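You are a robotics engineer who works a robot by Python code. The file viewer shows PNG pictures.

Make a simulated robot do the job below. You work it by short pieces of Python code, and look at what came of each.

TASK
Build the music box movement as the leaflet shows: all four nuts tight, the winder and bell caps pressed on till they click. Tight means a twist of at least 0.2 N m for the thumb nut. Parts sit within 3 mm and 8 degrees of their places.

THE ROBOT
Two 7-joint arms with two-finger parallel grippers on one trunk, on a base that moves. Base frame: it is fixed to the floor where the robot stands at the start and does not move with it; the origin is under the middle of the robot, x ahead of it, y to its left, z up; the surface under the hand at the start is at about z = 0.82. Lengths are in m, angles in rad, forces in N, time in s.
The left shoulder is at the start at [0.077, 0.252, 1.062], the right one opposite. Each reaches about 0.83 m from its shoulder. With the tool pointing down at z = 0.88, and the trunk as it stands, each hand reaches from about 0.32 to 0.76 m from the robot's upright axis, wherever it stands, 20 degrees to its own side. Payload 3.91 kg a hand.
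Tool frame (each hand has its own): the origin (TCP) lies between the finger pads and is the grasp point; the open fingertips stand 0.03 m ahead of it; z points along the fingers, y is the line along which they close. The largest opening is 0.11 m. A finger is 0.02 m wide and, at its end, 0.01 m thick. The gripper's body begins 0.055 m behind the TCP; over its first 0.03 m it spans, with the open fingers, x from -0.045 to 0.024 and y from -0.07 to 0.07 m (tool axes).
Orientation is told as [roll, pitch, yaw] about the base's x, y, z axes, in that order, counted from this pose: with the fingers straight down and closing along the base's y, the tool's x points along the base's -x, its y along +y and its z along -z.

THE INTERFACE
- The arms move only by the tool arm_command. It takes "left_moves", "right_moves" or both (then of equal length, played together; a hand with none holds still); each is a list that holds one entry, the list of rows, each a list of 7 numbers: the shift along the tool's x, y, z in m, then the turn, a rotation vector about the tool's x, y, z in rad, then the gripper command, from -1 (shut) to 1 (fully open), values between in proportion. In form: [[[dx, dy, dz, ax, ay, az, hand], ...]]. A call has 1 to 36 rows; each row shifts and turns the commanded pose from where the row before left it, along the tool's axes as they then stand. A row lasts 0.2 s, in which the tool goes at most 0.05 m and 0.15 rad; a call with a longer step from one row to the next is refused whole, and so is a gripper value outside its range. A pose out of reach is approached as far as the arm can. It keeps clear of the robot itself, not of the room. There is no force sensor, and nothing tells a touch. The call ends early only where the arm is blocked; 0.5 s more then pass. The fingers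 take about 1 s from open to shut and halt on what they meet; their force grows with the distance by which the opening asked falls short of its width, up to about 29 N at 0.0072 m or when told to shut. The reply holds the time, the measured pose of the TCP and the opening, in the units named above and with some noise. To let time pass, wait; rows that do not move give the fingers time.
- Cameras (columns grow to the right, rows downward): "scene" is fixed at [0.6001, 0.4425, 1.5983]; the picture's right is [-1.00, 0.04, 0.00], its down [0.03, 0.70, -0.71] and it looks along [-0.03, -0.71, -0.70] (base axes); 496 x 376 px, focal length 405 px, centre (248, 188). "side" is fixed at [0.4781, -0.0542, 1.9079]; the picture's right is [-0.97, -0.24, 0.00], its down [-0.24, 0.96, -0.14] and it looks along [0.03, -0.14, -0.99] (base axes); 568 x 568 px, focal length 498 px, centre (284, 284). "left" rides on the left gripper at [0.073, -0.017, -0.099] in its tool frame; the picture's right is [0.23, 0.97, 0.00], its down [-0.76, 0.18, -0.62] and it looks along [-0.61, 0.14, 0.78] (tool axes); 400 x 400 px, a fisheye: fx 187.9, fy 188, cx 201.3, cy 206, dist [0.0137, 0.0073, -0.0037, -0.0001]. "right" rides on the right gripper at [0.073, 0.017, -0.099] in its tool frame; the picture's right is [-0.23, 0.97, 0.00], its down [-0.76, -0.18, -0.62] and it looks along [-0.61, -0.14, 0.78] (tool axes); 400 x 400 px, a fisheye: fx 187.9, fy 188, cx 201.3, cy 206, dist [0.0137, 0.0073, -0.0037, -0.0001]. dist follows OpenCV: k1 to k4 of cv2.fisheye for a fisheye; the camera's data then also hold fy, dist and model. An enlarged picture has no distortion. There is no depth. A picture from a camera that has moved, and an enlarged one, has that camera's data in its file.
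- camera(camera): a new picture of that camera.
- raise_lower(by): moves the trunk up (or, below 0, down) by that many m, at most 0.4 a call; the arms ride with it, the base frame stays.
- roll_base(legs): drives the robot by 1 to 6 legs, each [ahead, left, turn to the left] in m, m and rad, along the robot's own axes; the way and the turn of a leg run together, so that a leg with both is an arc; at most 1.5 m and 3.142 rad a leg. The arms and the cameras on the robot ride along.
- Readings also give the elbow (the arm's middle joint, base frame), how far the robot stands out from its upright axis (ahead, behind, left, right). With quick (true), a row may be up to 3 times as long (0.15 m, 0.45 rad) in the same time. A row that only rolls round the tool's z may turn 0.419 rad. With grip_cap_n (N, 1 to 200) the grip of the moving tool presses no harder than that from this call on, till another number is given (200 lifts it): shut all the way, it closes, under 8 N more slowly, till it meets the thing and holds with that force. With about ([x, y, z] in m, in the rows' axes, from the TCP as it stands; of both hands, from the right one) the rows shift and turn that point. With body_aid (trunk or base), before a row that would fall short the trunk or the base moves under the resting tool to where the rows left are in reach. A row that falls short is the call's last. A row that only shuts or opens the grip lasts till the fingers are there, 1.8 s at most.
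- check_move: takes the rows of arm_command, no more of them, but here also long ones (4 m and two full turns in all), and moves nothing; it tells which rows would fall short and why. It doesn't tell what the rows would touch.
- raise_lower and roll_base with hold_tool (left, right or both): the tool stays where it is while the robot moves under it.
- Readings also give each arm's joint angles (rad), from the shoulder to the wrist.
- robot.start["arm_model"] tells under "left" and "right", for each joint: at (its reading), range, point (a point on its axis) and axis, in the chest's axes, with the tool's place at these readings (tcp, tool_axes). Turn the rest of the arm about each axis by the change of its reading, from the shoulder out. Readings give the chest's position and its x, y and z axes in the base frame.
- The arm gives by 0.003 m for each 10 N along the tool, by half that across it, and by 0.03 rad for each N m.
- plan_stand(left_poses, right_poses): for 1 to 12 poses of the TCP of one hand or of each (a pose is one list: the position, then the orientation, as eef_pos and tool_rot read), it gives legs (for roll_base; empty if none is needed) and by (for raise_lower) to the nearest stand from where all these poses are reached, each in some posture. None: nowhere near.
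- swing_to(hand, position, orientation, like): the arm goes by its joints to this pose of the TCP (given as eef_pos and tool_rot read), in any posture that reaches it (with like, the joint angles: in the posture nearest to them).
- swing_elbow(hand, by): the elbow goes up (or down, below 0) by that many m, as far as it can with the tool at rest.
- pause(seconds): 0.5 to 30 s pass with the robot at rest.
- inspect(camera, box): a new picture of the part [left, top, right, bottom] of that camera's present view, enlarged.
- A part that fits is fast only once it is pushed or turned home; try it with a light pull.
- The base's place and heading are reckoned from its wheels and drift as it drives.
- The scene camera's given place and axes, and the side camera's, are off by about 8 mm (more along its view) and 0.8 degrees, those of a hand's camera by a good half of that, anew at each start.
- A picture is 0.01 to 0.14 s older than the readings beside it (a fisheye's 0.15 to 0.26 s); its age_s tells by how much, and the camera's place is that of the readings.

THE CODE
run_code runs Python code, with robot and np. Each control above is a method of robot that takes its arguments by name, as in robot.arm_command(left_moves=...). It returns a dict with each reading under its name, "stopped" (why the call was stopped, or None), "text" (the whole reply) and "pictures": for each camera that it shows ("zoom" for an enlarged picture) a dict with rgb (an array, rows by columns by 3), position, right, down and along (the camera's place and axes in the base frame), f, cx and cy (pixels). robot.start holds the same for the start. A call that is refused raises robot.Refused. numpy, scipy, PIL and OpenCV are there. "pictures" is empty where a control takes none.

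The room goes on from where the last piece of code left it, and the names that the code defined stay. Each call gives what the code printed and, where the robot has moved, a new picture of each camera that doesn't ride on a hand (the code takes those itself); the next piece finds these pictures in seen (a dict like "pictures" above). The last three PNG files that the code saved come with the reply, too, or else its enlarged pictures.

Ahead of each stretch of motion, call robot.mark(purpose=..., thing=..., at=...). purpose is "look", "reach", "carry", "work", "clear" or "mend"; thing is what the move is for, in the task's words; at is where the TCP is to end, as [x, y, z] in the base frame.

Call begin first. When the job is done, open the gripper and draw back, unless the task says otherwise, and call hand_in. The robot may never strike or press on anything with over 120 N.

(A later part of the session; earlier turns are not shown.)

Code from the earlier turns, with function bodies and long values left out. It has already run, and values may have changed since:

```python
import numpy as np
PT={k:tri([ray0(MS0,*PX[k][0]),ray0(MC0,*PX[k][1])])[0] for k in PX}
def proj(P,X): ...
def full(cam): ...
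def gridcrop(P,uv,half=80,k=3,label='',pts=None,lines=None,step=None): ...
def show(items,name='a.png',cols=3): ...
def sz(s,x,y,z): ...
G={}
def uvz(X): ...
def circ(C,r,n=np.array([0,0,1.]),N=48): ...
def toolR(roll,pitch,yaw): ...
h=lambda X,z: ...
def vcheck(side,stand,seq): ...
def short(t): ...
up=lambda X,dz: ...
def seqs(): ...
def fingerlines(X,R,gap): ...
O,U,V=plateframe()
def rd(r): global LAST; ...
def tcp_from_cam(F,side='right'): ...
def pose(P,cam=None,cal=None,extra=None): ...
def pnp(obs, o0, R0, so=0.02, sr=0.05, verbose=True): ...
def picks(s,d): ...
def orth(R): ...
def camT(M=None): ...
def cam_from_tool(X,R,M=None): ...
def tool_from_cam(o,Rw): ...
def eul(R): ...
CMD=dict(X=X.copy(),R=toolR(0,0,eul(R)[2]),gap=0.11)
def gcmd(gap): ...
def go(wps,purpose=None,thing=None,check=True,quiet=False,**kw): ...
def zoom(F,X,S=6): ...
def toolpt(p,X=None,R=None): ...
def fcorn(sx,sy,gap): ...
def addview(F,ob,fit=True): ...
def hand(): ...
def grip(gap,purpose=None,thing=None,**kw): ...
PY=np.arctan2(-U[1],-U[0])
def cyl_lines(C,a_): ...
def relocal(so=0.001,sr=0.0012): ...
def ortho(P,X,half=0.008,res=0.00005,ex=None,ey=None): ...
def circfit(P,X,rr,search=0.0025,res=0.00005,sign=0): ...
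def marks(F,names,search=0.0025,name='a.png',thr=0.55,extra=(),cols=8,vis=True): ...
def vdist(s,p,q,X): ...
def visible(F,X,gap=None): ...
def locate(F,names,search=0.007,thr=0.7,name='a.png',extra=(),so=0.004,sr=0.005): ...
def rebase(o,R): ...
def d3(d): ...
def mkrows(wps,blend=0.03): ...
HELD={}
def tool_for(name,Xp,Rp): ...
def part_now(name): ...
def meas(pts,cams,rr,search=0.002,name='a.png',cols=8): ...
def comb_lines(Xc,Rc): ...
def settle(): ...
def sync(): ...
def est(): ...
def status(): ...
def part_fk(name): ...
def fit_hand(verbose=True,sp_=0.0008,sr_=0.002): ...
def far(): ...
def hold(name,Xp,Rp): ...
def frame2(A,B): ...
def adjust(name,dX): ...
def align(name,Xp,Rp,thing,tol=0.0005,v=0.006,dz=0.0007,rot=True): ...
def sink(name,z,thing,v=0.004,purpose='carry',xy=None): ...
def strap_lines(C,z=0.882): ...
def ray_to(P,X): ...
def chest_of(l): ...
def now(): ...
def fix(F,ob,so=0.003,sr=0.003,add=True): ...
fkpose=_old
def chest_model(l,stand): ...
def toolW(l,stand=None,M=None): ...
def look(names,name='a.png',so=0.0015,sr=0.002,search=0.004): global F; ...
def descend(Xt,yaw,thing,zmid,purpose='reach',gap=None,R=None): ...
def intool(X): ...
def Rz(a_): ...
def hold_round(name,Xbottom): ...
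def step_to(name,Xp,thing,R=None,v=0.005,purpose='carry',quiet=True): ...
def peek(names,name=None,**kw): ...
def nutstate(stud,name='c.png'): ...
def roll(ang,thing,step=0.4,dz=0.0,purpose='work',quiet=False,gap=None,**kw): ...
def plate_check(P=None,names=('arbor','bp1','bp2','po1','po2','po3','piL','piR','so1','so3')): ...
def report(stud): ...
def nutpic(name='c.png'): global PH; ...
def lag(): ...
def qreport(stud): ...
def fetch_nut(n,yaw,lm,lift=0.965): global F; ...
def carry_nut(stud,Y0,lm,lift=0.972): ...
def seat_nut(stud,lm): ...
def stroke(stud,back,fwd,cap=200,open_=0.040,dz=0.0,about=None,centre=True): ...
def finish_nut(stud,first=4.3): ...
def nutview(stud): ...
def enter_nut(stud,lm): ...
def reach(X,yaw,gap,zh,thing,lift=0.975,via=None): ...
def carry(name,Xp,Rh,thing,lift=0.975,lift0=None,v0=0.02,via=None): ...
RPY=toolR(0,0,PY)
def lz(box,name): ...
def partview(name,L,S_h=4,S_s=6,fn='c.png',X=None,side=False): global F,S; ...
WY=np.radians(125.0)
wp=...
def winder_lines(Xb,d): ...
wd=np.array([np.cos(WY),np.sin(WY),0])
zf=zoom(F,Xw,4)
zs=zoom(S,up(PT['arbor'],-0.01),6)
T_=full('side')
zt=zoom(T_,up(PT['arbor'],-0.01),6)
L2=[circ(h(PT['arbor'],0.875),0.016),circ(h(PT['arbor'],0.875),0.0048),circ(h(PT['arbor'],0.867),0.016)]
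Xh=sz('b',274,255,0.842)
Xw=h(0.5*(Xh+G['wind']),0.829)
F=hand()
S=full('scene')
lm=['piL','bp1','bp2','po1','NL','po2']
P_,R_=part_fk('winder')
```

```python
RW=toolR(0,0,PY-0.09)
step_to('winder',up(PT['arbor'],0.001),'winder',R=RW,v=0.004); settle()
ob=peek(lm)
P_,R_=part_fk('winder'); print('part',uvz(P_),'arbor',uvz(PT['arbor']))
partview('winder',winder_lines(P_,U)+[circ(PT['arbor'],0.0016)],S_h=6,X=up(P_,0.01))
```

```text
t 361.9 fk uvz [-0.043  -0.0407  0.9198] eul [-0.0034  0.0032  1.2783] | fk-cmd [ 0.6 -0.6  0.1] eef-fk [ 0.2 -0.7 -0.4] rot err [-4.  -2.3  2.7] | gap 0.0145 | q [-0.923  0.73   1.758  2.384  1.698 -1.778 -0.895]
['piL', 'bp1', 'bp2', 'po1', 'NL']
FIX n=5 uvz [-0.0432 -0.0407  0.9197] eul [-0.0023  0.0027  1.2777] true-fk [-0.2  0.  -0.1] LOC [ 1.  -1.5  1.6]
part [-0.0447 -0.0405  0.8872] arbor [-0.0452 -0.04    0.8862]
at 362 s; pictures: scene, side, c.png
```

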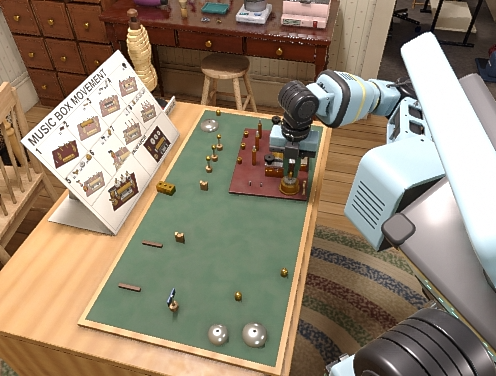

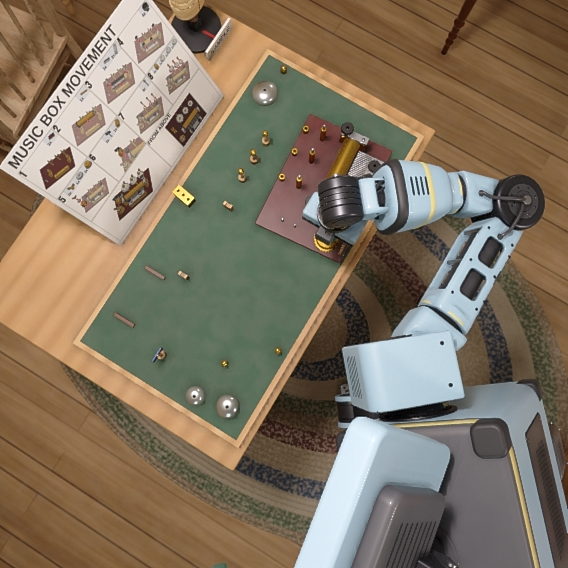

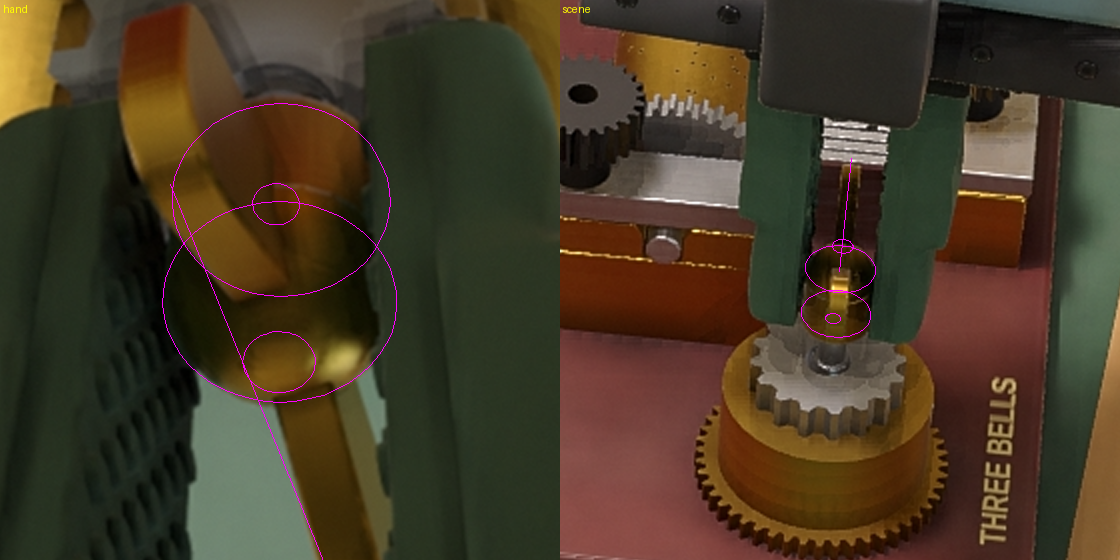

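```python
sink('winder',0.881,'winder',v=0.004,xy=PT['arbor'])
if fkpose()[0][2]-CMD['X'][2]<0.0012:
    sink('winder',0.875,'winder',v=0.004,purpose='work',xy=PT['arbor'])
settle()
ob=peek(lm)
P_,R_=part_fk('winder'); print('part',uvz(P_),'arbor',uvz(PT['arbor']))
partview('winder',winder_lines(P_,U)+[circ(h(PT['arbor'],0.875),0.016)],S_h=6,X=up(P_,0.01))
```

```text
t 362.7 fk uvz [-0.0435 -0.0398  0.9135] eul [0.0016 0.0027 1.2791] | fk-cmd [ 0.7 -0.2  0. ] eef-fk [-2.3  0.5  0.2] rot err [-2.1  2.3  3.5] | gap 0.0145 | q [-0.922  0.731  1.733  2.384  1.682 -1.765 -0.897]
part [-0.045  -0.0397  0.881 ]
t 363.6 fk uvz [-0.0437 -0.0403  0.9095] eul [-0.0021  0.0048  1.2771] | fk-cmd [ 0.6 -0.4  2. ] eef-fk [-0.3  0.6 -0.1] rot err [-5.2 -0.6  1.6] | gap 0.0145 | q [-0.92   0.726  1.717  2.391  1.667 -1.754 -0.895]
part [-0.0452 -0.0401  0.877 ]
t 364.1 fk uvz [-0.0435 -0.04    0.9098] eul [-0.0007  0.0056  1.2762] | fk-cmd [ 0.9 -0.1  2.3] eef-fk [-0.6  0.4 -0.4] rot err [-5.6  1.   0.6] | gap 0.0145 | q [-0.92   0.728  1.717  2.389  1.667 -1.756 -0.894]
['piL', 'bp1', 'bp2', 'po1', 'NL']
FIX n=5 uvz [-0.0435 -0.0403  0.9093] eul [-0.0006  0.0049  1.2761] true-fk [-0.  -0.3 -0.4] LOC [ 1.  -1.9  1.2]
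part [-0.0449 -0.0402  0.8768] arbor [-0.0452 -0.04    0.8862]
at 364 s; pictures: scene, side, c.png
```

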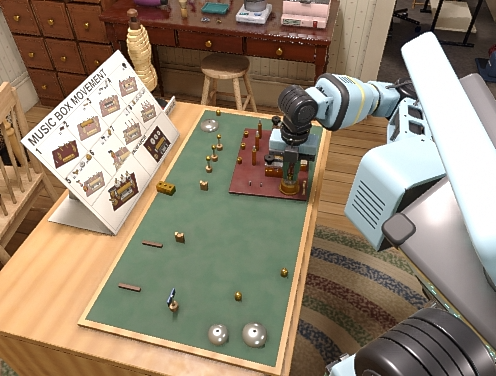

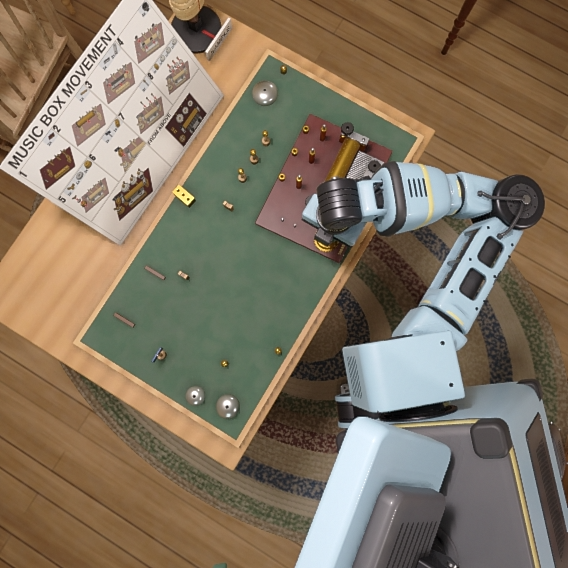

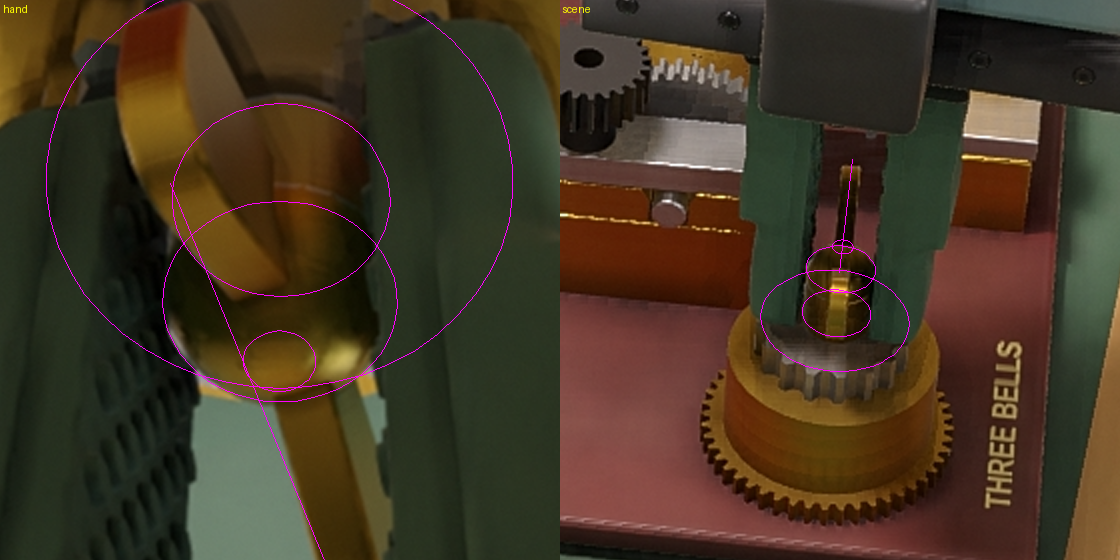

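```python
Zref=zoom(F,up(P_,0.01),6)
def press(name,thing,zseat,step=0.002,fmax=36,cap=200):
    hist=[]
    for i in range(8):
        go([dict(X=up(CMD['X'],-step),v=0.002)],'work',thing,quiet=True,grip_cap_n=cap)
        z=part_fk(name)[0][2]; lagz=fkpose()[0][2]-CMD['X'][2]; f=lagz/0.0003
        print('part z %.4f lag %.1f mm (~%.0f N) gap %.4f'%(z,lagz*1000,f,LAST['right_finger_gap'])); hist.append((z,f))
        if z<zseat+0.0005 or f>fmax: break
    return hist
hist=press('winder','winder',0.875)
settle(); ob=peek(lm)
P_,R_=part_fk('winder'); print('part',uvz(P_),'arbor',uvz(PT['arbor']))
partview('winder',winder_lines(P_,U)+[circ(h(PT['arbor'],0.875),0.016)],S_h=6,X=up(P_,0.01))
```

```text
part z 0.8768 lag 3.8 mm (~13 N) gap 0.0142
part z 0.8762 lag 5.2 mm (~17 N) gap 0.0142
part z 0.8750 lag 6.0 mm (~20 N) gap 0.0142
t 366.2 fk uvz [-0.0432 -0.0401  0.907 ] eul [-0.0017 -0.004   1.2754] | fk-cmd [ 1.2 -0.2  5.5] eef-fk [-0.1 -1.5  0.3] rot err [ 3.4 -2.8 -0.2] | gap 0.0142 | q [-0.916  0.723  1.707  2.386  1.665 -1.747 -0.901]
['piL', 'bp1', 'bp2', 'po1', 'NL']
FIX n=5 uvz [-0.0434 -0.0404  0.9075] eul [-0.0019 -0.0035  1.2747] true-fk [-0.2 -0.4  0.6] LOC [ 0.7 -2.2  1.8]
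part [-0.0451 -0.0402  0.875 ] arbor [-0.0452 -0.04    0.8862]
at 366 s; pictures: scene, side, c.png
```

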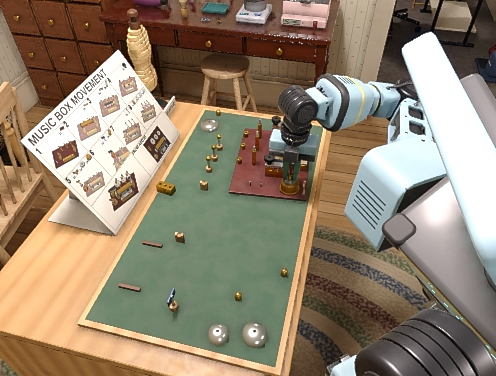

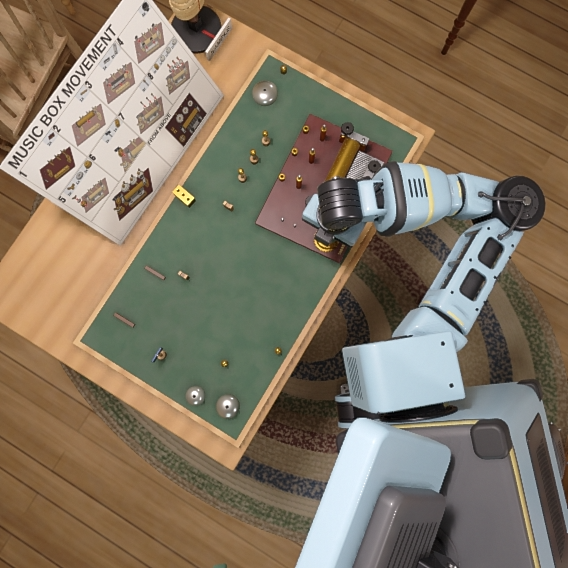

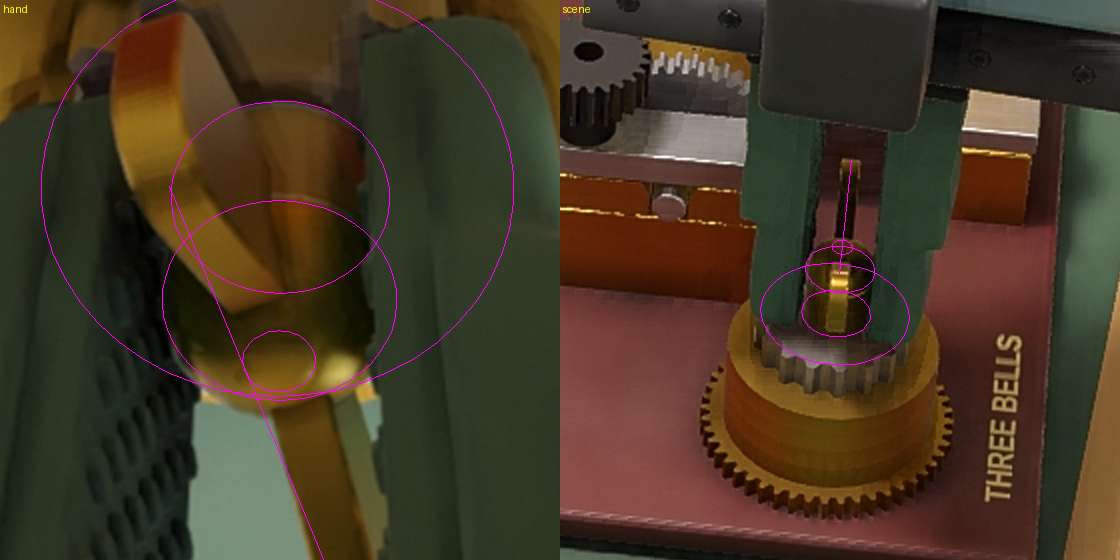

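```python
Xb=h(PT['arbor'],0.875)
L=winder_lines(Xb,U)+[circ(Xb,0.0165)]
zf=zoom(F,up(Xb,0.01),5); zs=zoom(S,up(Xb,0.01),6)
show([gridcrop(zs,proj(zs,up(Xb,0.012)),45,6,'scene',lines=L),gridcrop(zs,proj(zs,up(Xb,0.012)),45,6,'scene'),gridcrop(zf,proj(zf,up(Xb,0.012)),135,2,'hand',lines=L)],'a.png',3)
```

```text
at 366 s; pictures: a.png
```

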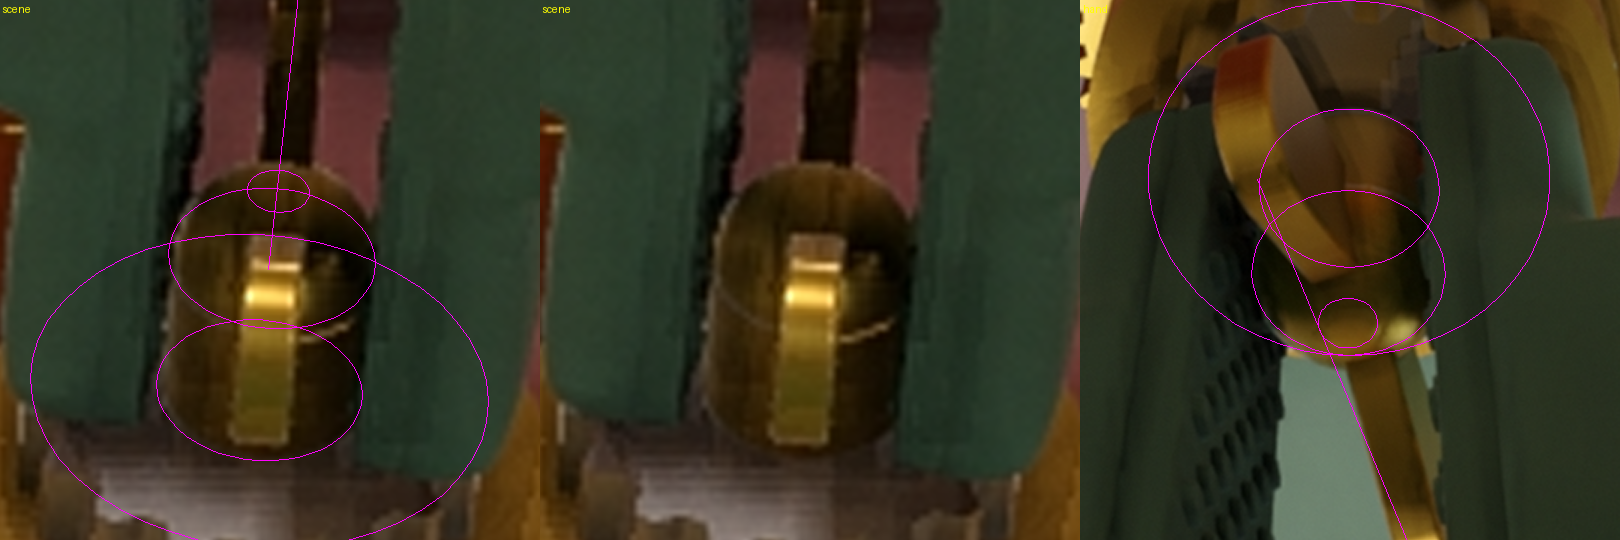

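```python
go([dict(X=up(CMD['X'],-0.003),v=0.003)],'work','winder')
z0=fkpose()[0][2]
go([dict(X=h(CMD['X'],z0),v=0.005)],'work','winder')
go([dict(X=h(CMD['X'],z0),v=0.005),dict(X=h(CMD['X'],z0+0.0005),v=0.0005)],'work','winder',grip_cap_n=4)
go([dict(X=h(CMD['X'],z0+0.006),v=0.002)],'work','winder')
settle(); ob=peek(lm); S=full('scene')
zf=zoom(F,up(Xb,0.01),5); zs=zoom(S,up(Xb,0.01),6)
show([gridcrop(zs,proj(zs,up(Xb,0.012)),68,4,'scene',lines=L),gridcrop(zs,proj(zs,up(Xb,0.012)),68,4,'scene'),gridcrop(zf,proj(zf,up(Xb,0.012)),136,2,'hand',lines=L)],'a.png',3)
```

```text
t 366.6 fk uvz [-0.0434 -0.0407  0.9052] eul [-0.0019 -0.0029  1.274 ] | fk-cmd [ 1.  -0.8  6.7] eef-fk [-0.6  2.3  0.7] rot err [ 2.2 -2.7 -1.6] | gap 0.0142 | q [-0.915  0.721  1.698  2.388  1.658 -1.742 -0.901]
t 367.2 fk uvz [-0.044  -0.0412  0.9052] eul [ 0.0004 -0.004   1.2735] | fk-cmd [ 0.4 -1.3 -0. ] eef-fk [-0.   2.9  0.7] rot err [ 3.9 -0.8 -2. ] | gap 0.0141 | q [-0.915  0.721  1.7    2.389  1.662 -1.744 -0.899]
t 367.9 fk uvz [-0.0439 -0.0413  0.9051] eul [ 0.0012 -0.0033  1.2735] | fk-cmd [ 0.4 -1.5 -0.6] eef-fk [-0.1  3.   0.8] rot err [ 3.5  0.2 -2. ] | gap 0.0147 | q [-0.915  0.721  1.7    2.389  1.662 -1.745 -0.899]
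t 368.8 fk uvz [-0.0443 -0.0408  0.9115] eul [-0.0013 -0.0045  1.2752] | fk-cmd [ 0.1 -0.9  0.4] eef-fk [1.3 1.9 0.8] rot err [ 4.  -2.6 -0.4] | gap 0.0147 | q [-0.915  0.726  1.724  2.386  1.679 -1.759 -0.897]
t 369.3 fk uvz [-0.044  -0.0409  0.9112] eul [-0.0008 -0.0025  1.2748] | fk-cmd [ 0.4 -1.   0. ] eef-fk [0.8 1.9 0.9] rot err [ 2.2 -1.5 -0.7] | gap 0.0147 | q [-0.916  0.726  1.723  2.386  1.677 -1.759 -0.897]
['piL', 'bp1', 'bp2', 'po1', 'NL']
FIX n=5 uvz [-0.0436 -0.0403  0.9114] eul [-0.0004 -0.0032  1.2747] true-fk [0.4 0.6 0.2] LOC [ 1.1 -1.7  2. ]
at 369 s; pictures: scene, side, a.png
```

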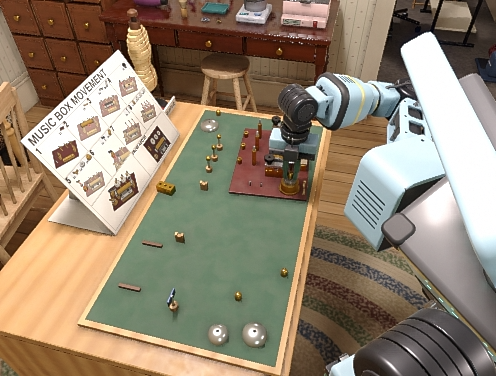

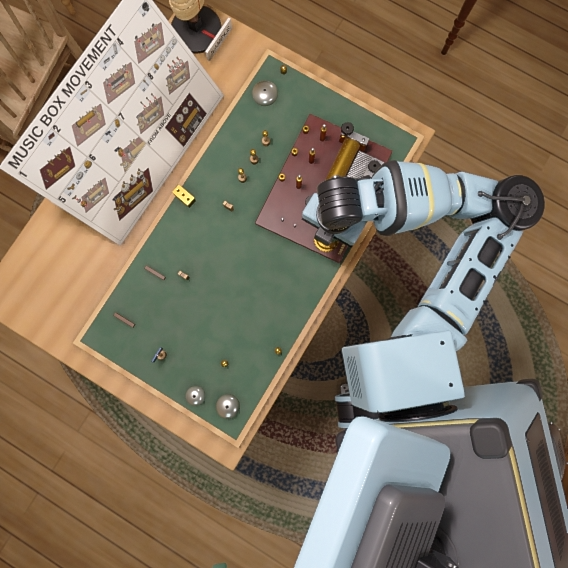

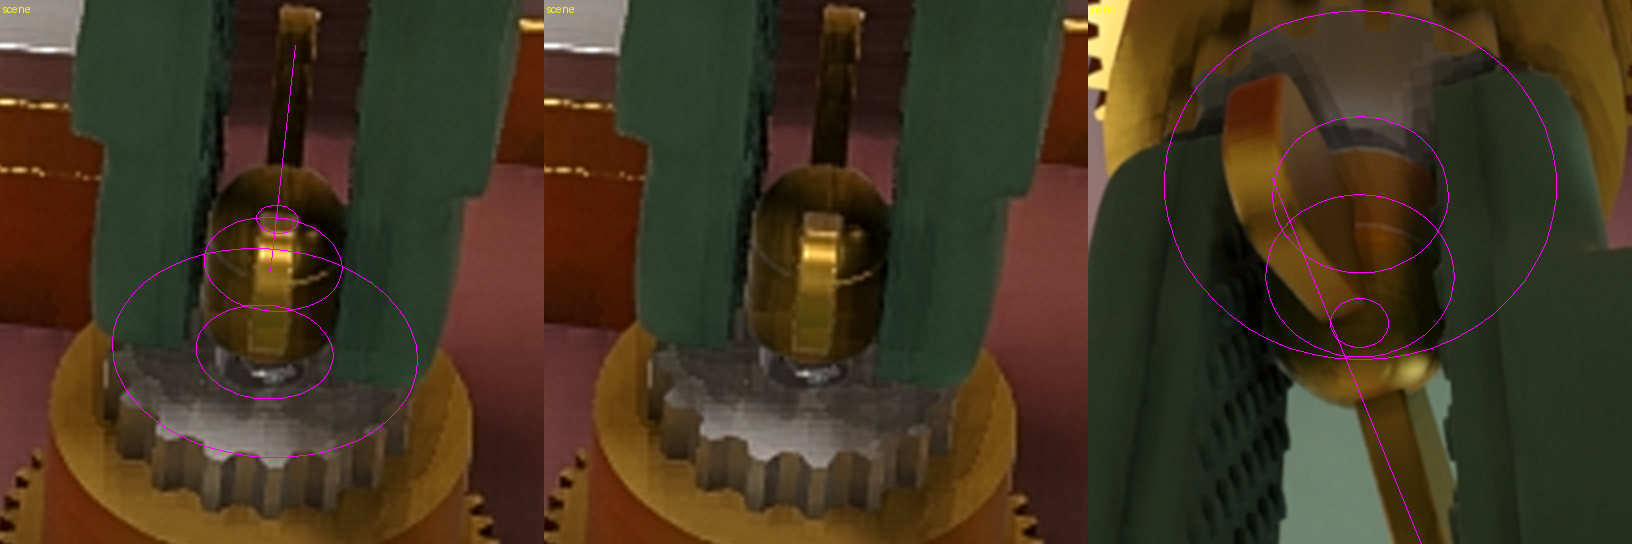

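```python
Xt,Rt=fkpose(); Xbot=h(PT['arbor'],0.8811)
hold_round('winder',Xbot); print(HELD['winder'][0])
go([dict(X=up(CMD['X'],0.015),v=0.008)],'mend','winder',grip_cap_n=12)
P_=part_fk('winder')[0]; print('part',uvz(P_))
sink('winder',0.8875,'winder',v=0.005,purpose='mend',xy=PT['arbor'])
settle(); ob=peek(lm)
P_,R_=part_fk('winder'); print('part',uvz(P_),'arbor',uvz(PT['arbor']))
partview('winder',winder_lines(P_,U)+[circ(PT['arbor'],0.0016)],S_h=6,X=up(P_,0.01))
```

```text
[-0.0016 -0.0001  0.0303]
t 370.0 fk uvz [-0.0435 -0.0403  0.9264] eul [ 0.0041 -0.0034  1.2736] | fk-cmd [ 0.9 -0.4  0.3] eef-fk [-1.1 -1.4 -2. ] rot err [ 4.5  2.9 -2. ] | gap 0.0145 | q [-0.92   0.74   1.78   2.374  1.721 -1.799 -0.888]
part [-0.0452 -0.0402  0.8961]
t 370.8 fk uvz [-0.0435 -0.0394  0.9185] eul [ 0.0044 -0.0027  1.2745] | fk-cmd [0.9 0.3 0.9] eef-fk [-1.2 -1.3 -0.4] rot err [ 3.8  3.4 -1.1] | gap 0.0145 | q [-0.918  0.737  1.749  2.377  1.698 -1.78  -0.892]
part [-0.0451 -0.0392  0.8882]
t 371.3 fk uvz [-0.0435 -0.0394  0.9185] eul [ 0.0044 -0.0027  1.2745] | fk-cmd [0.9 0.3 1. ] eef-fk [-1.3 -1.5 -0.3] rot err [ 3.9  3.4 -1.1] | gap 0.0145 | q [-0.918  0.737  1.749  2.377  1.698 -1.78  -0.892]
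['piL', 'bp1', 'bp2', 'po1', 'NL']
FIX n=5 uvz [-0.0436 -0.0396  0.9182] eul [ 0.0052 -0.0021  1.2743] true-fk [-0.1 -0.2 -0.3] LOC [ 1.  -1.9  1.6]
part [-0.0452 -0.0395  0.8879] arbor [-0.0452 -0.04    0.8862]
at 371 s; pictures: scene, side, c.png
```

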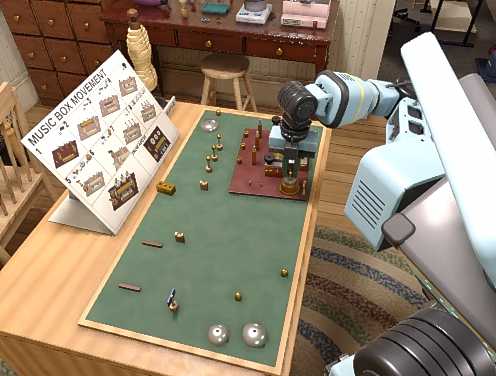

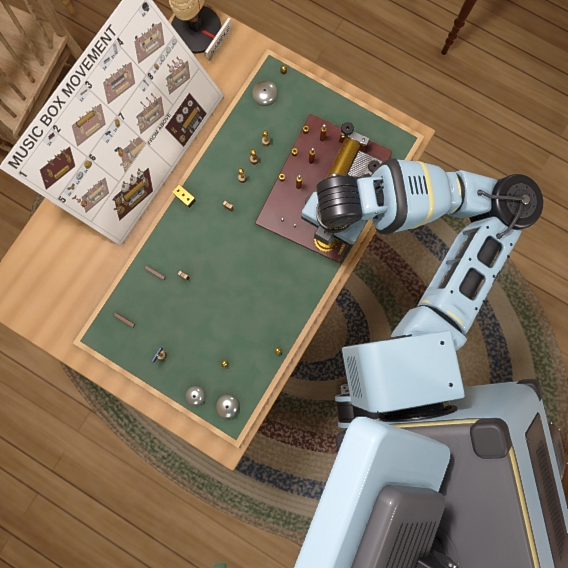

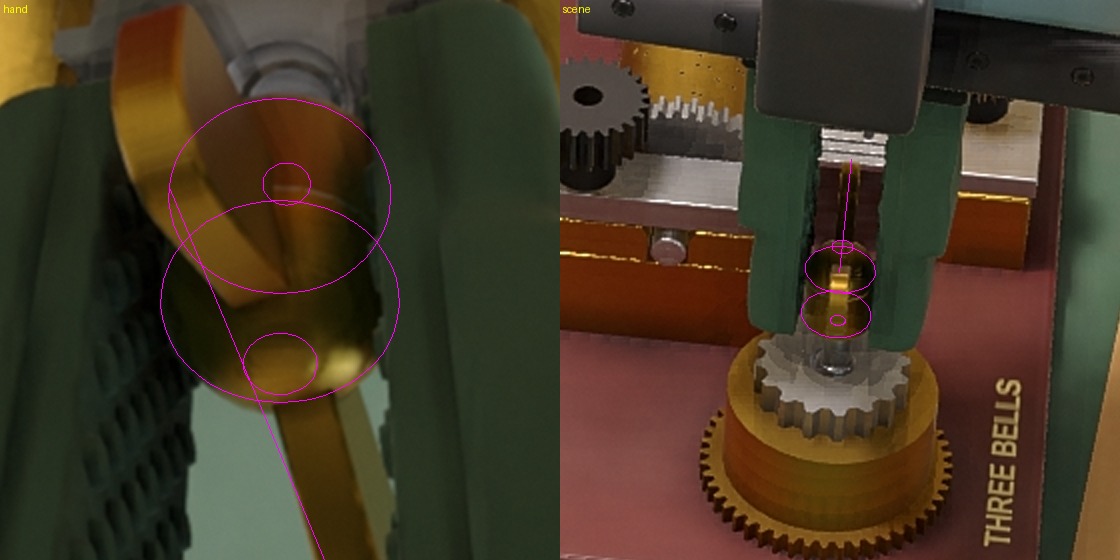

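```python
sink('winder',0.8756,'winder',v=0.005,purpose='mend',xy=PT['arbor'])
grip(0.022,'mend','winder')
sync(); go([dict(X=up(CMD['X'],0.008),v=0.008,b=0.003),dict(X=h(PT['arbor'],0.9265),R=RPY,v=0.008)],'mend','winder',quiet=True)
settle(); ob=peek(lm); S=full('scene')
Xb=h(PT['arbor'],0.875); L=winder_lines(Xb,U)+[circ(Xb,0.0165)]
zf=zoom(F,up(Xb,0.01),5); zs=zoom(S,up(Xb,0.01),6)
show([gridcrop(zs,proj(zs,up(Xb,0.016)),68,4,'scene',lines=L),gridcrop(zs,proj(zs,up(Xb,0.016)),68,4,'scene'),gridcrop(zf,proj(zf,up(Xb,0.016)),136,2,'hand',lines=L)],'a.png',3)
```

```text
t 372.2 fk uvz [-0.0431 -0.0407  0.9058] eul [ 0.005  -0.0012  1.2734] | fk-cmd [ 1.4 -0.5  0.5] eef-fk [ 0.   2.3 -2.1] rot err [ 2.7  4.4 -2.2] | gap 0.0145 | q [-0.913  0.724  1.702  2.386  1.663 -1.752 -0.899]
part [-0.0447 -0.0406  0.8755]
t 372.7 fk uvz [-0.0434 -0.0407  0.905 ] eul [ 0.006  -0.003   1.2735] | fk-cmd [ 1.  -0.5 -0.3] eef-fk [-0.1  1.2 -0.5] rot err [ 4.6  4.9 -2.1] | gap 0.0223 | q [-0.911  0.724  1.698  2.386  1.662 -1.751 -0.899]
t 374.2 fk uvz [-0.0457 -0.0391  0.9261] eul [0.0008 0.0019 1.3669] | fk-cmd [-0.5  0.9 -0.4] eef-fk [ 0.1 -0.2 -0.8] rot err [-1.7  1.2  1.3] | gap 0.0223 | q [-0.911  0.749  1.777  2.379  1.714 -1.805 -0.969]
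['piL', 'bp1', 'bp2', 'po1', 'NL']
FIX n=5 uvz [-0.0453 -0.039   0.9259] eul [0.001  0.0028 1.3662] true-fk [ 0.4  0.1 -0.2] LOC [ 1.4 -1.7  1.5]
at 374 s; pictures: scene, side, a.png
```

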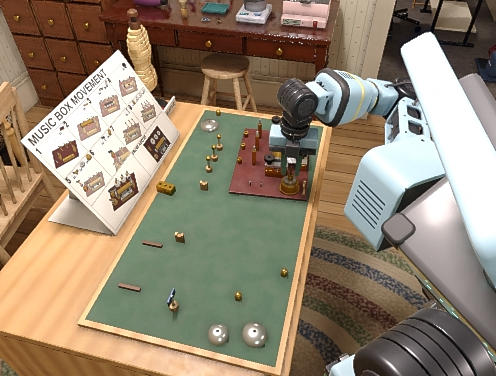

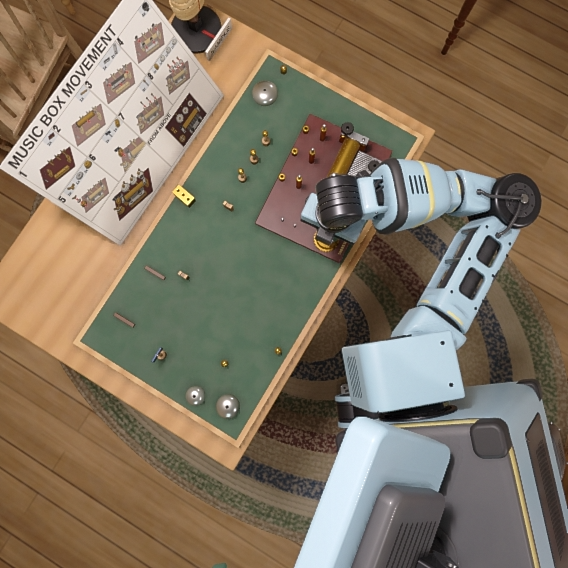

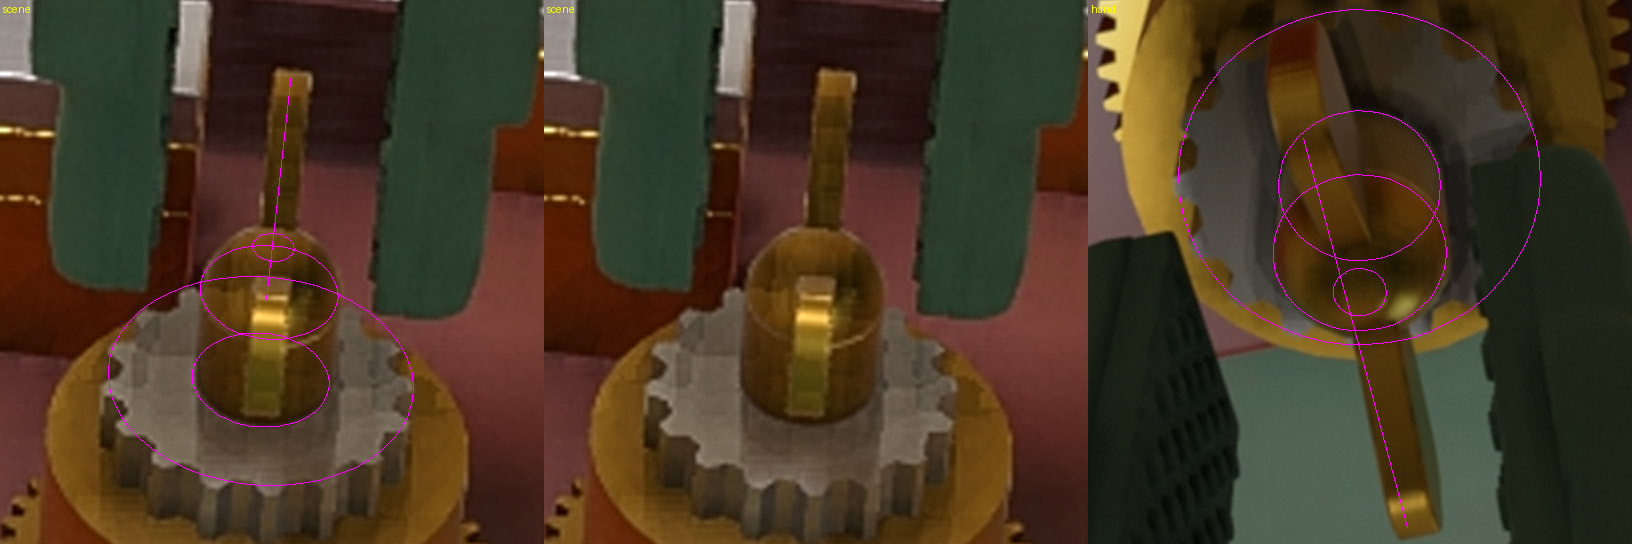

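```python
REF=dict(zs=zs,zf=zf)
grip(0.0,'work','winder',grip_cap_n=20)
def press2(thing,step=0.003,fmax=34,n=8):
    for i in range(n):
        go([dict(X=up(CMD['X'],-step),v=0.003)],'work',thing,quiet=True)
        X=fkpose()[0]; lagz=X[2]-CMD['X'][2]; f=lagz/0.0003
        print('tcp',uvz(X),'lag %.1f mm (~%.0f N) gap %.4f'%(lagz*1000,f,LAST['right_finger_gap']))
        if f>fmax: break
press2('winder',n=5,fmax=31)
settle(); ob=peek(lm); S=full('scene')
zf=zoom(F,up(Xb,0.01),5); zs=zoom(S,up(Xb,0.01),6)
show([gridcrop(zs,proj(zs,up(Xb,0.016)),68,4,'scene',lines=L),gridcrop(zs,proj(zs,up(Xb,0.016)),68,4,'scene'),gridcrop(zf,proj(zf,up(Xb,0.016)),136,2,'hand',lines=L)],'a.png',3)
```

```text
t 375.2 fk uvz [-0.0447 -0.0403  0.9259] eul [0.0062 0.0038 1.3657] | fk-cmd [ 0.5 -0.3 -0.6] eef-fk [0.4 1.5 0.2] rot err [-2.5  6.9  0.1] | gap 0.0035 | q [-0.913  0.747  1.777  2.379  1.716 -1.808 -0.97 ]
tcp [-0.0448 -0.0402  0.9258] lag 2.3 mm (~8 N) gap 0.0036
tcp [-0.0449 -0.0394  0.9256] lag 5.1 mm (~17 N) gap 0.0036
tcp [-0.0441 -0.0392  0.9255] lag 8.0 mm (~27 N) gap 0.0033
tcp [-0.0439 -0.0393  0.9251] lag 10.6 mm (~35 N) gap 0.0033
t 377.5 fk uvz [-0.0445 -0.0393  0.9251] eul [-0.0076  0.0044  1.37  ] | fk-cmd [ 0.7  0.7 10.6] eef-fk [-0.1  0.7 -0.2] rot err [-5.8 -6.5  4.4] | gap 0.0033 | q [-0.906  0.742  1.77   2.384  1.703 -1.799 -0.977]
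['piL', 'bp1', 'bp2', 'po1', 'NL']
FIX n=5 uvz [-0.0453 -0.0405  0.9255] eul [-0.0079  0.0047  1.37  ] true-fk [-0.8 -1.1  0.4] LOC [ 0.6 -2.9  1.9]
at 378 s; pictures: scene, side, a.png
```

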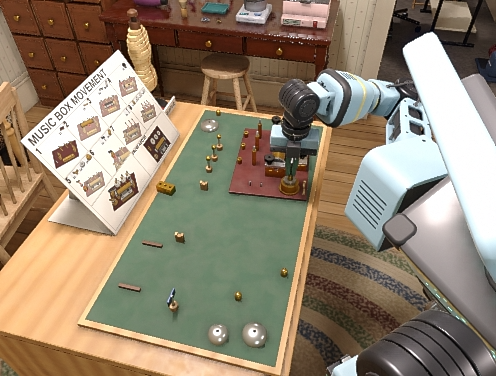

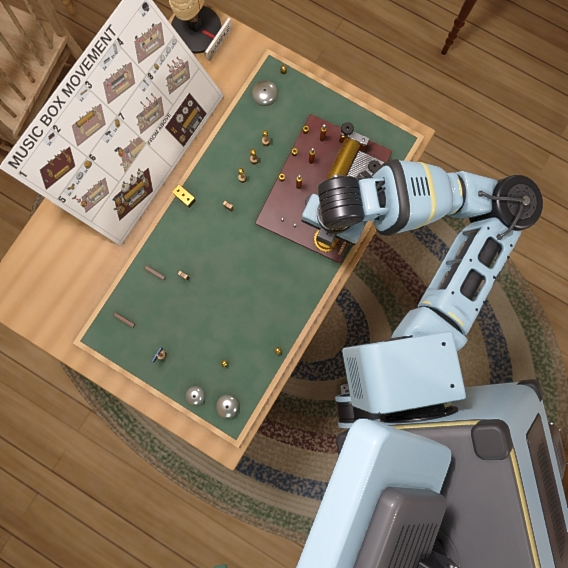

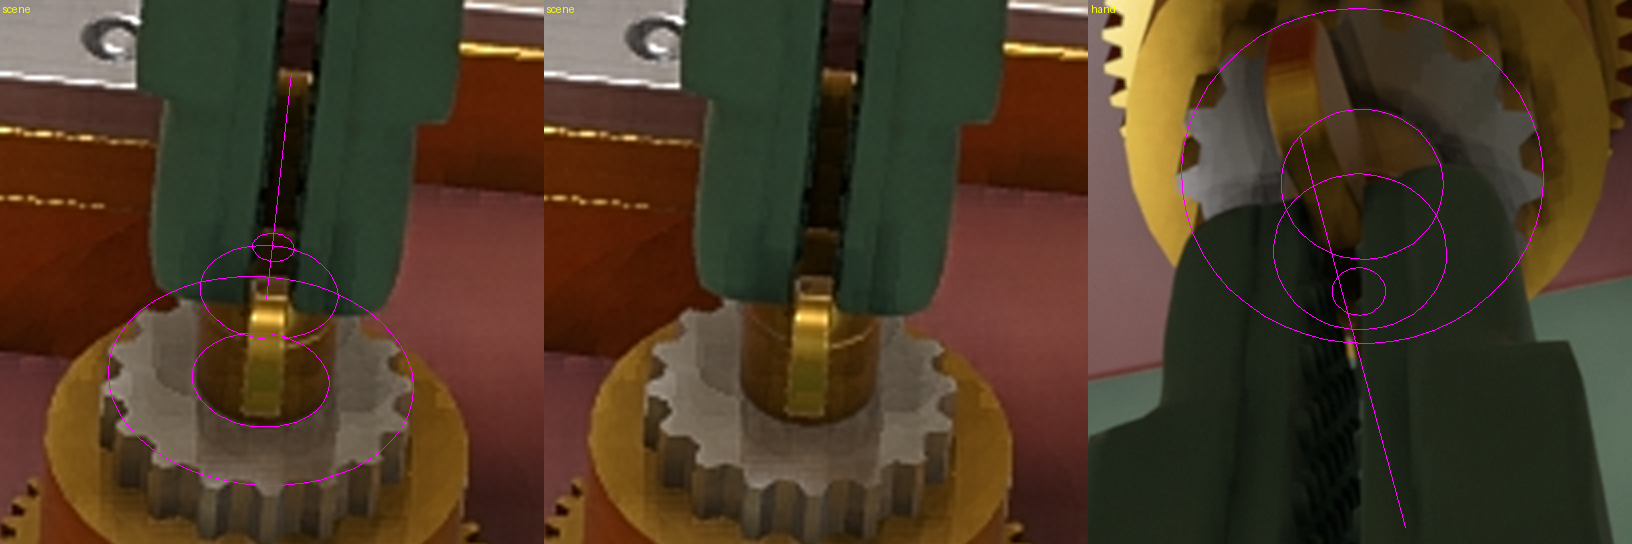

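```python
z0=fkpose()[0][2]
go([dict(X=h(CMD['X'],z0),v=0.006)],'work','winder')
go([dict(X=h(CMD['X'],z0+0.0003),v=0.0002)],'work','winder',grip_cap_n=4)
go([dict(X=h(CMD['X'],z0+0.004),v=0.002)],'work','winder')
settle(); ob=peek(lm); S=full('scene')
zf=zoom(F,up(Xb,0.01),5); zs=zoom(S,up(Xb,0.01),6)
show([gridcrop(zs,proj(zs,up(Xb,0.016)),68,4,'scene',lines=L),gridcrop(zs,proj(zs,up(Xb,0.016)),68,4,'scene'),gridcrop(zf,proj(zf,up(Xb,0.016)),136,2,'hand',lines=L)],'a.png',3)
```

```text
t 378.2 fk uvz [-0.0457 -0.0413  0.9258] eul [0.0002 0.0037 1.3688] | fk-cmd [-0.4 -1.4  0.2] eef-fk [ 0.5  1.2 -0.1] rot err [-3.6  0.9  3.2] | gap 0.0035 | q [-0.908  0.744  1.775  2.382  1.712 -1.806 -0.974]
t 378.7 fk uvz [-0.046  -0.0412  0.9261] eul [0.0023 0.0054 1.3697] | fk-cmd [-0.8 -1.2  0.3] eef-fk [ 0.7  1.2 -0.4] rot err [-4.9  3.3  4.2] | gap 0.0041 | q [-0.909  0.747  1.775  2.382  1.712 -1.808 -0.972]
t 380.2 fk uvz [-0.0457 -0.0407  0.9304] eul [-0.0002  0.0035  1.3676] | fk-cmd [-0.5 -0.7  0.9] eef-fk [0.3 0.9 1.9] rot err [-3.5  0.5  2. ] | gap 0.0001 | q [-0.909  0.75   1.792  2.377  1.724 -1.817 -0.97 ]
t 380.7 fk uvz [-0.0457 -0.0407  0.9304] eul [-0.0002  0.0035  1.3676] | fk-cmd [-0.5 -0.7  0.9] eef-fk [0.3 0.8 1.9] rot err [-3.5  0.5  2. ] | gap 0.0001 | q [-0.909  0.75   1.792  2.377  1.724 -1.817 -0.97 ]
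['piL', 'bp1', 'bp2', 'po1', 'NL']
FIX n=5 uvz [-0.0455 -0.0393  0.9305] eul [-0.0007  0.003   1.3708] true-fk [0.2 1.4 0.1] LOC [ 0.8 -1.5  2. ]
at 381 s; pictures: scene, side, a.png
```

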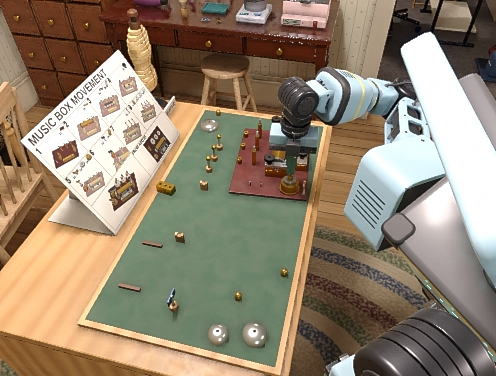

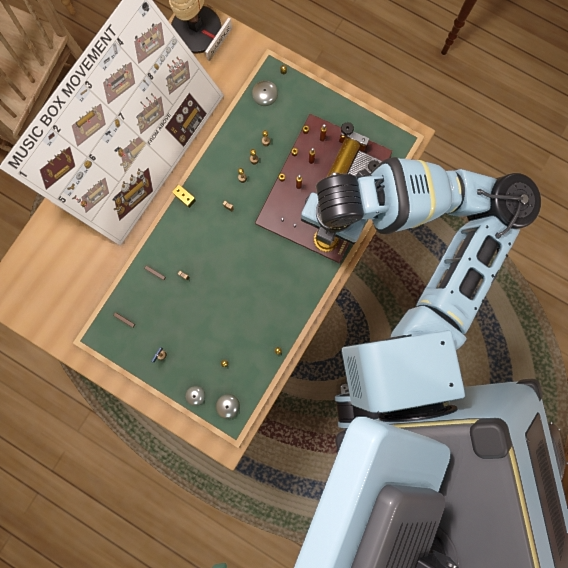

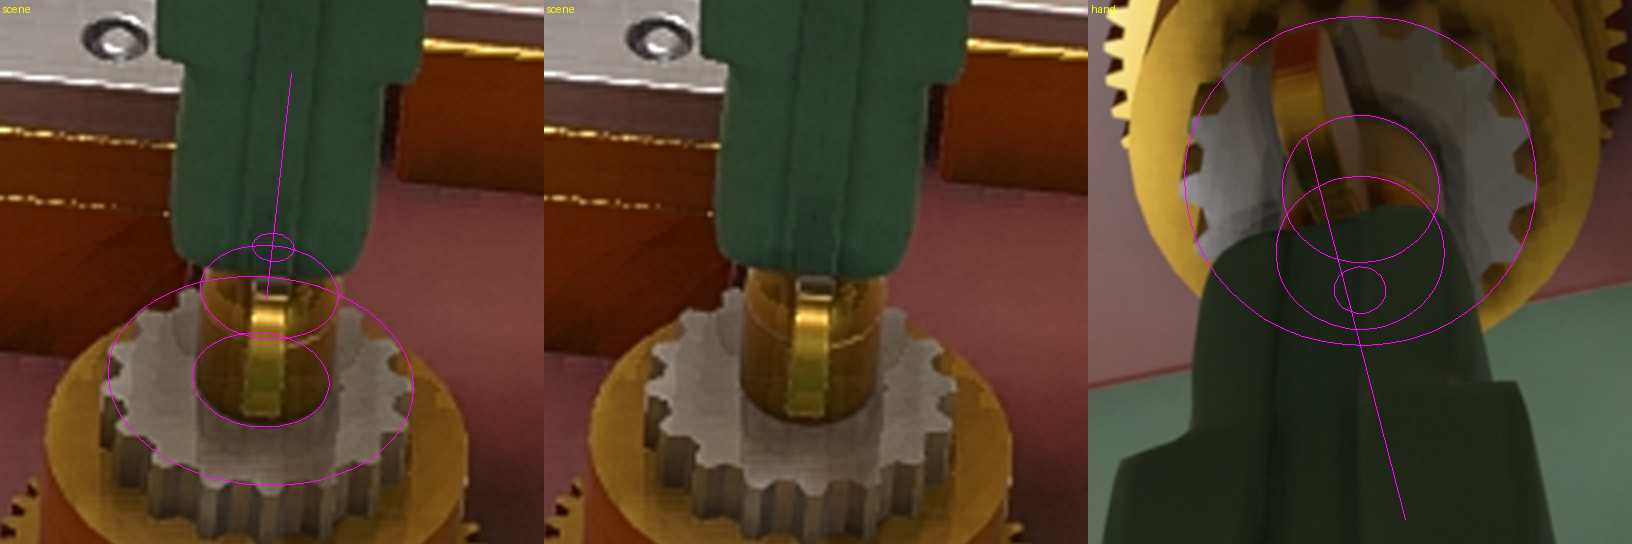

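```python
sync(); grip(0.022,'work','winder')
go([dict(X=h(PT['arbor'],0.9085),R=RPY,v=0.01)],'work','winder')
grip(0.0,'work','winder',grip_cap_n=4)
sync(); go([dict(X=up(CMD['X'],0.005),v=0.0025)],'work','winder')
settle(); ob=peek(lm); S=full('scene')
zf=zoom(F,up(Xb,0.01),5); zs=zoom(S,up(Xb,0.01),6)
show([gridcrop(zs,proj(zs,up(Xb,0.016)),68,4,'scene',lines=L),gridcrop(zs,proj(zs,up(Xb,0.016)),68,4,'scene'),gridcrop(zf,proj(zf,up(Xb,0.016)),136,2,'hand',lines=L)],'a.png',3)
```

```text
t 381.3 fk uvz [-0.0455 -0.0393  0.9305] eul [-0.0007  0.003   1.3708] | fk-cmd [0. 0. 0.] eef-fk [0. 0. 0.] rot err [0. 0. 0.] | gap 0.0219 | q [-0.909  0.75   1.792  2.377  1.724 -1.817 -0.97 ]
t 382.2 fk uvz [-0.0462 -0.0401  0.909 ] eul [-0.0013  0.0046  1.3644] | fk-cmd [-1.  -0.1  0.5] eef-fk [ 0.3 -0.5 -1.2] rot err [-4.8 -0.3 -1.2] | gap 0.0219 | q [-0.918  0.73   1.712  2.396  1.665 -1.752 -0.972]
t 383.6 fk uvz [-0.0464 -0.0399  0.909 ] eul [-0.0028  0.0035  1.3644] | fk-cmd [-1.2  0.1  0.5] eef-fk [ 0.4 -0.6 -1.3] rot err [-4.  -2.  -1.2] | gap 0.015 | q [-0.916  0.73   1.712  2.396  1.665 -1.752 -0.972]
t 384.5 fk uvz [-0.0462 -0.0405  0.913 ] eul [0.0018 0.0038 1.364 ] | fk-cmd [ 0.2 -0.7 -1. ] eef-fk [-0.2  0.5 -0.9] rot err [ 0.6  4.5 -0.4] | gap 0.0151 | q [-0.918  0.733  1.728  2.393  1.679 -1.765 -0.97 ]
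t 385.0 fk uvz [-0.0461 -0.0403  0.9136] eul [-0.0003  0.0042  1.3639] | fk-cmd [ 0.3 -0.4 -0.4] eef-fk [-0.3  0.3 -1.2] rot err [-0.2  2.6 -0.5] | gap 0.0149 | q [-0.918  0.733  1.73   2.393  1.679 -1.765 -0.97 ]
['piL', 'bp1', 'bp2', 'po1', 'NL']
FIX n=5 uvz [-0.0458 -0.0403  0.9131] eul [-0.0002  0.0035  1.3629] true-fk [ 0.3  0.  -0.5] LOC [ 1.1 -1.5  1.5]
at 385 s; pictures: scene, side, a.png
```

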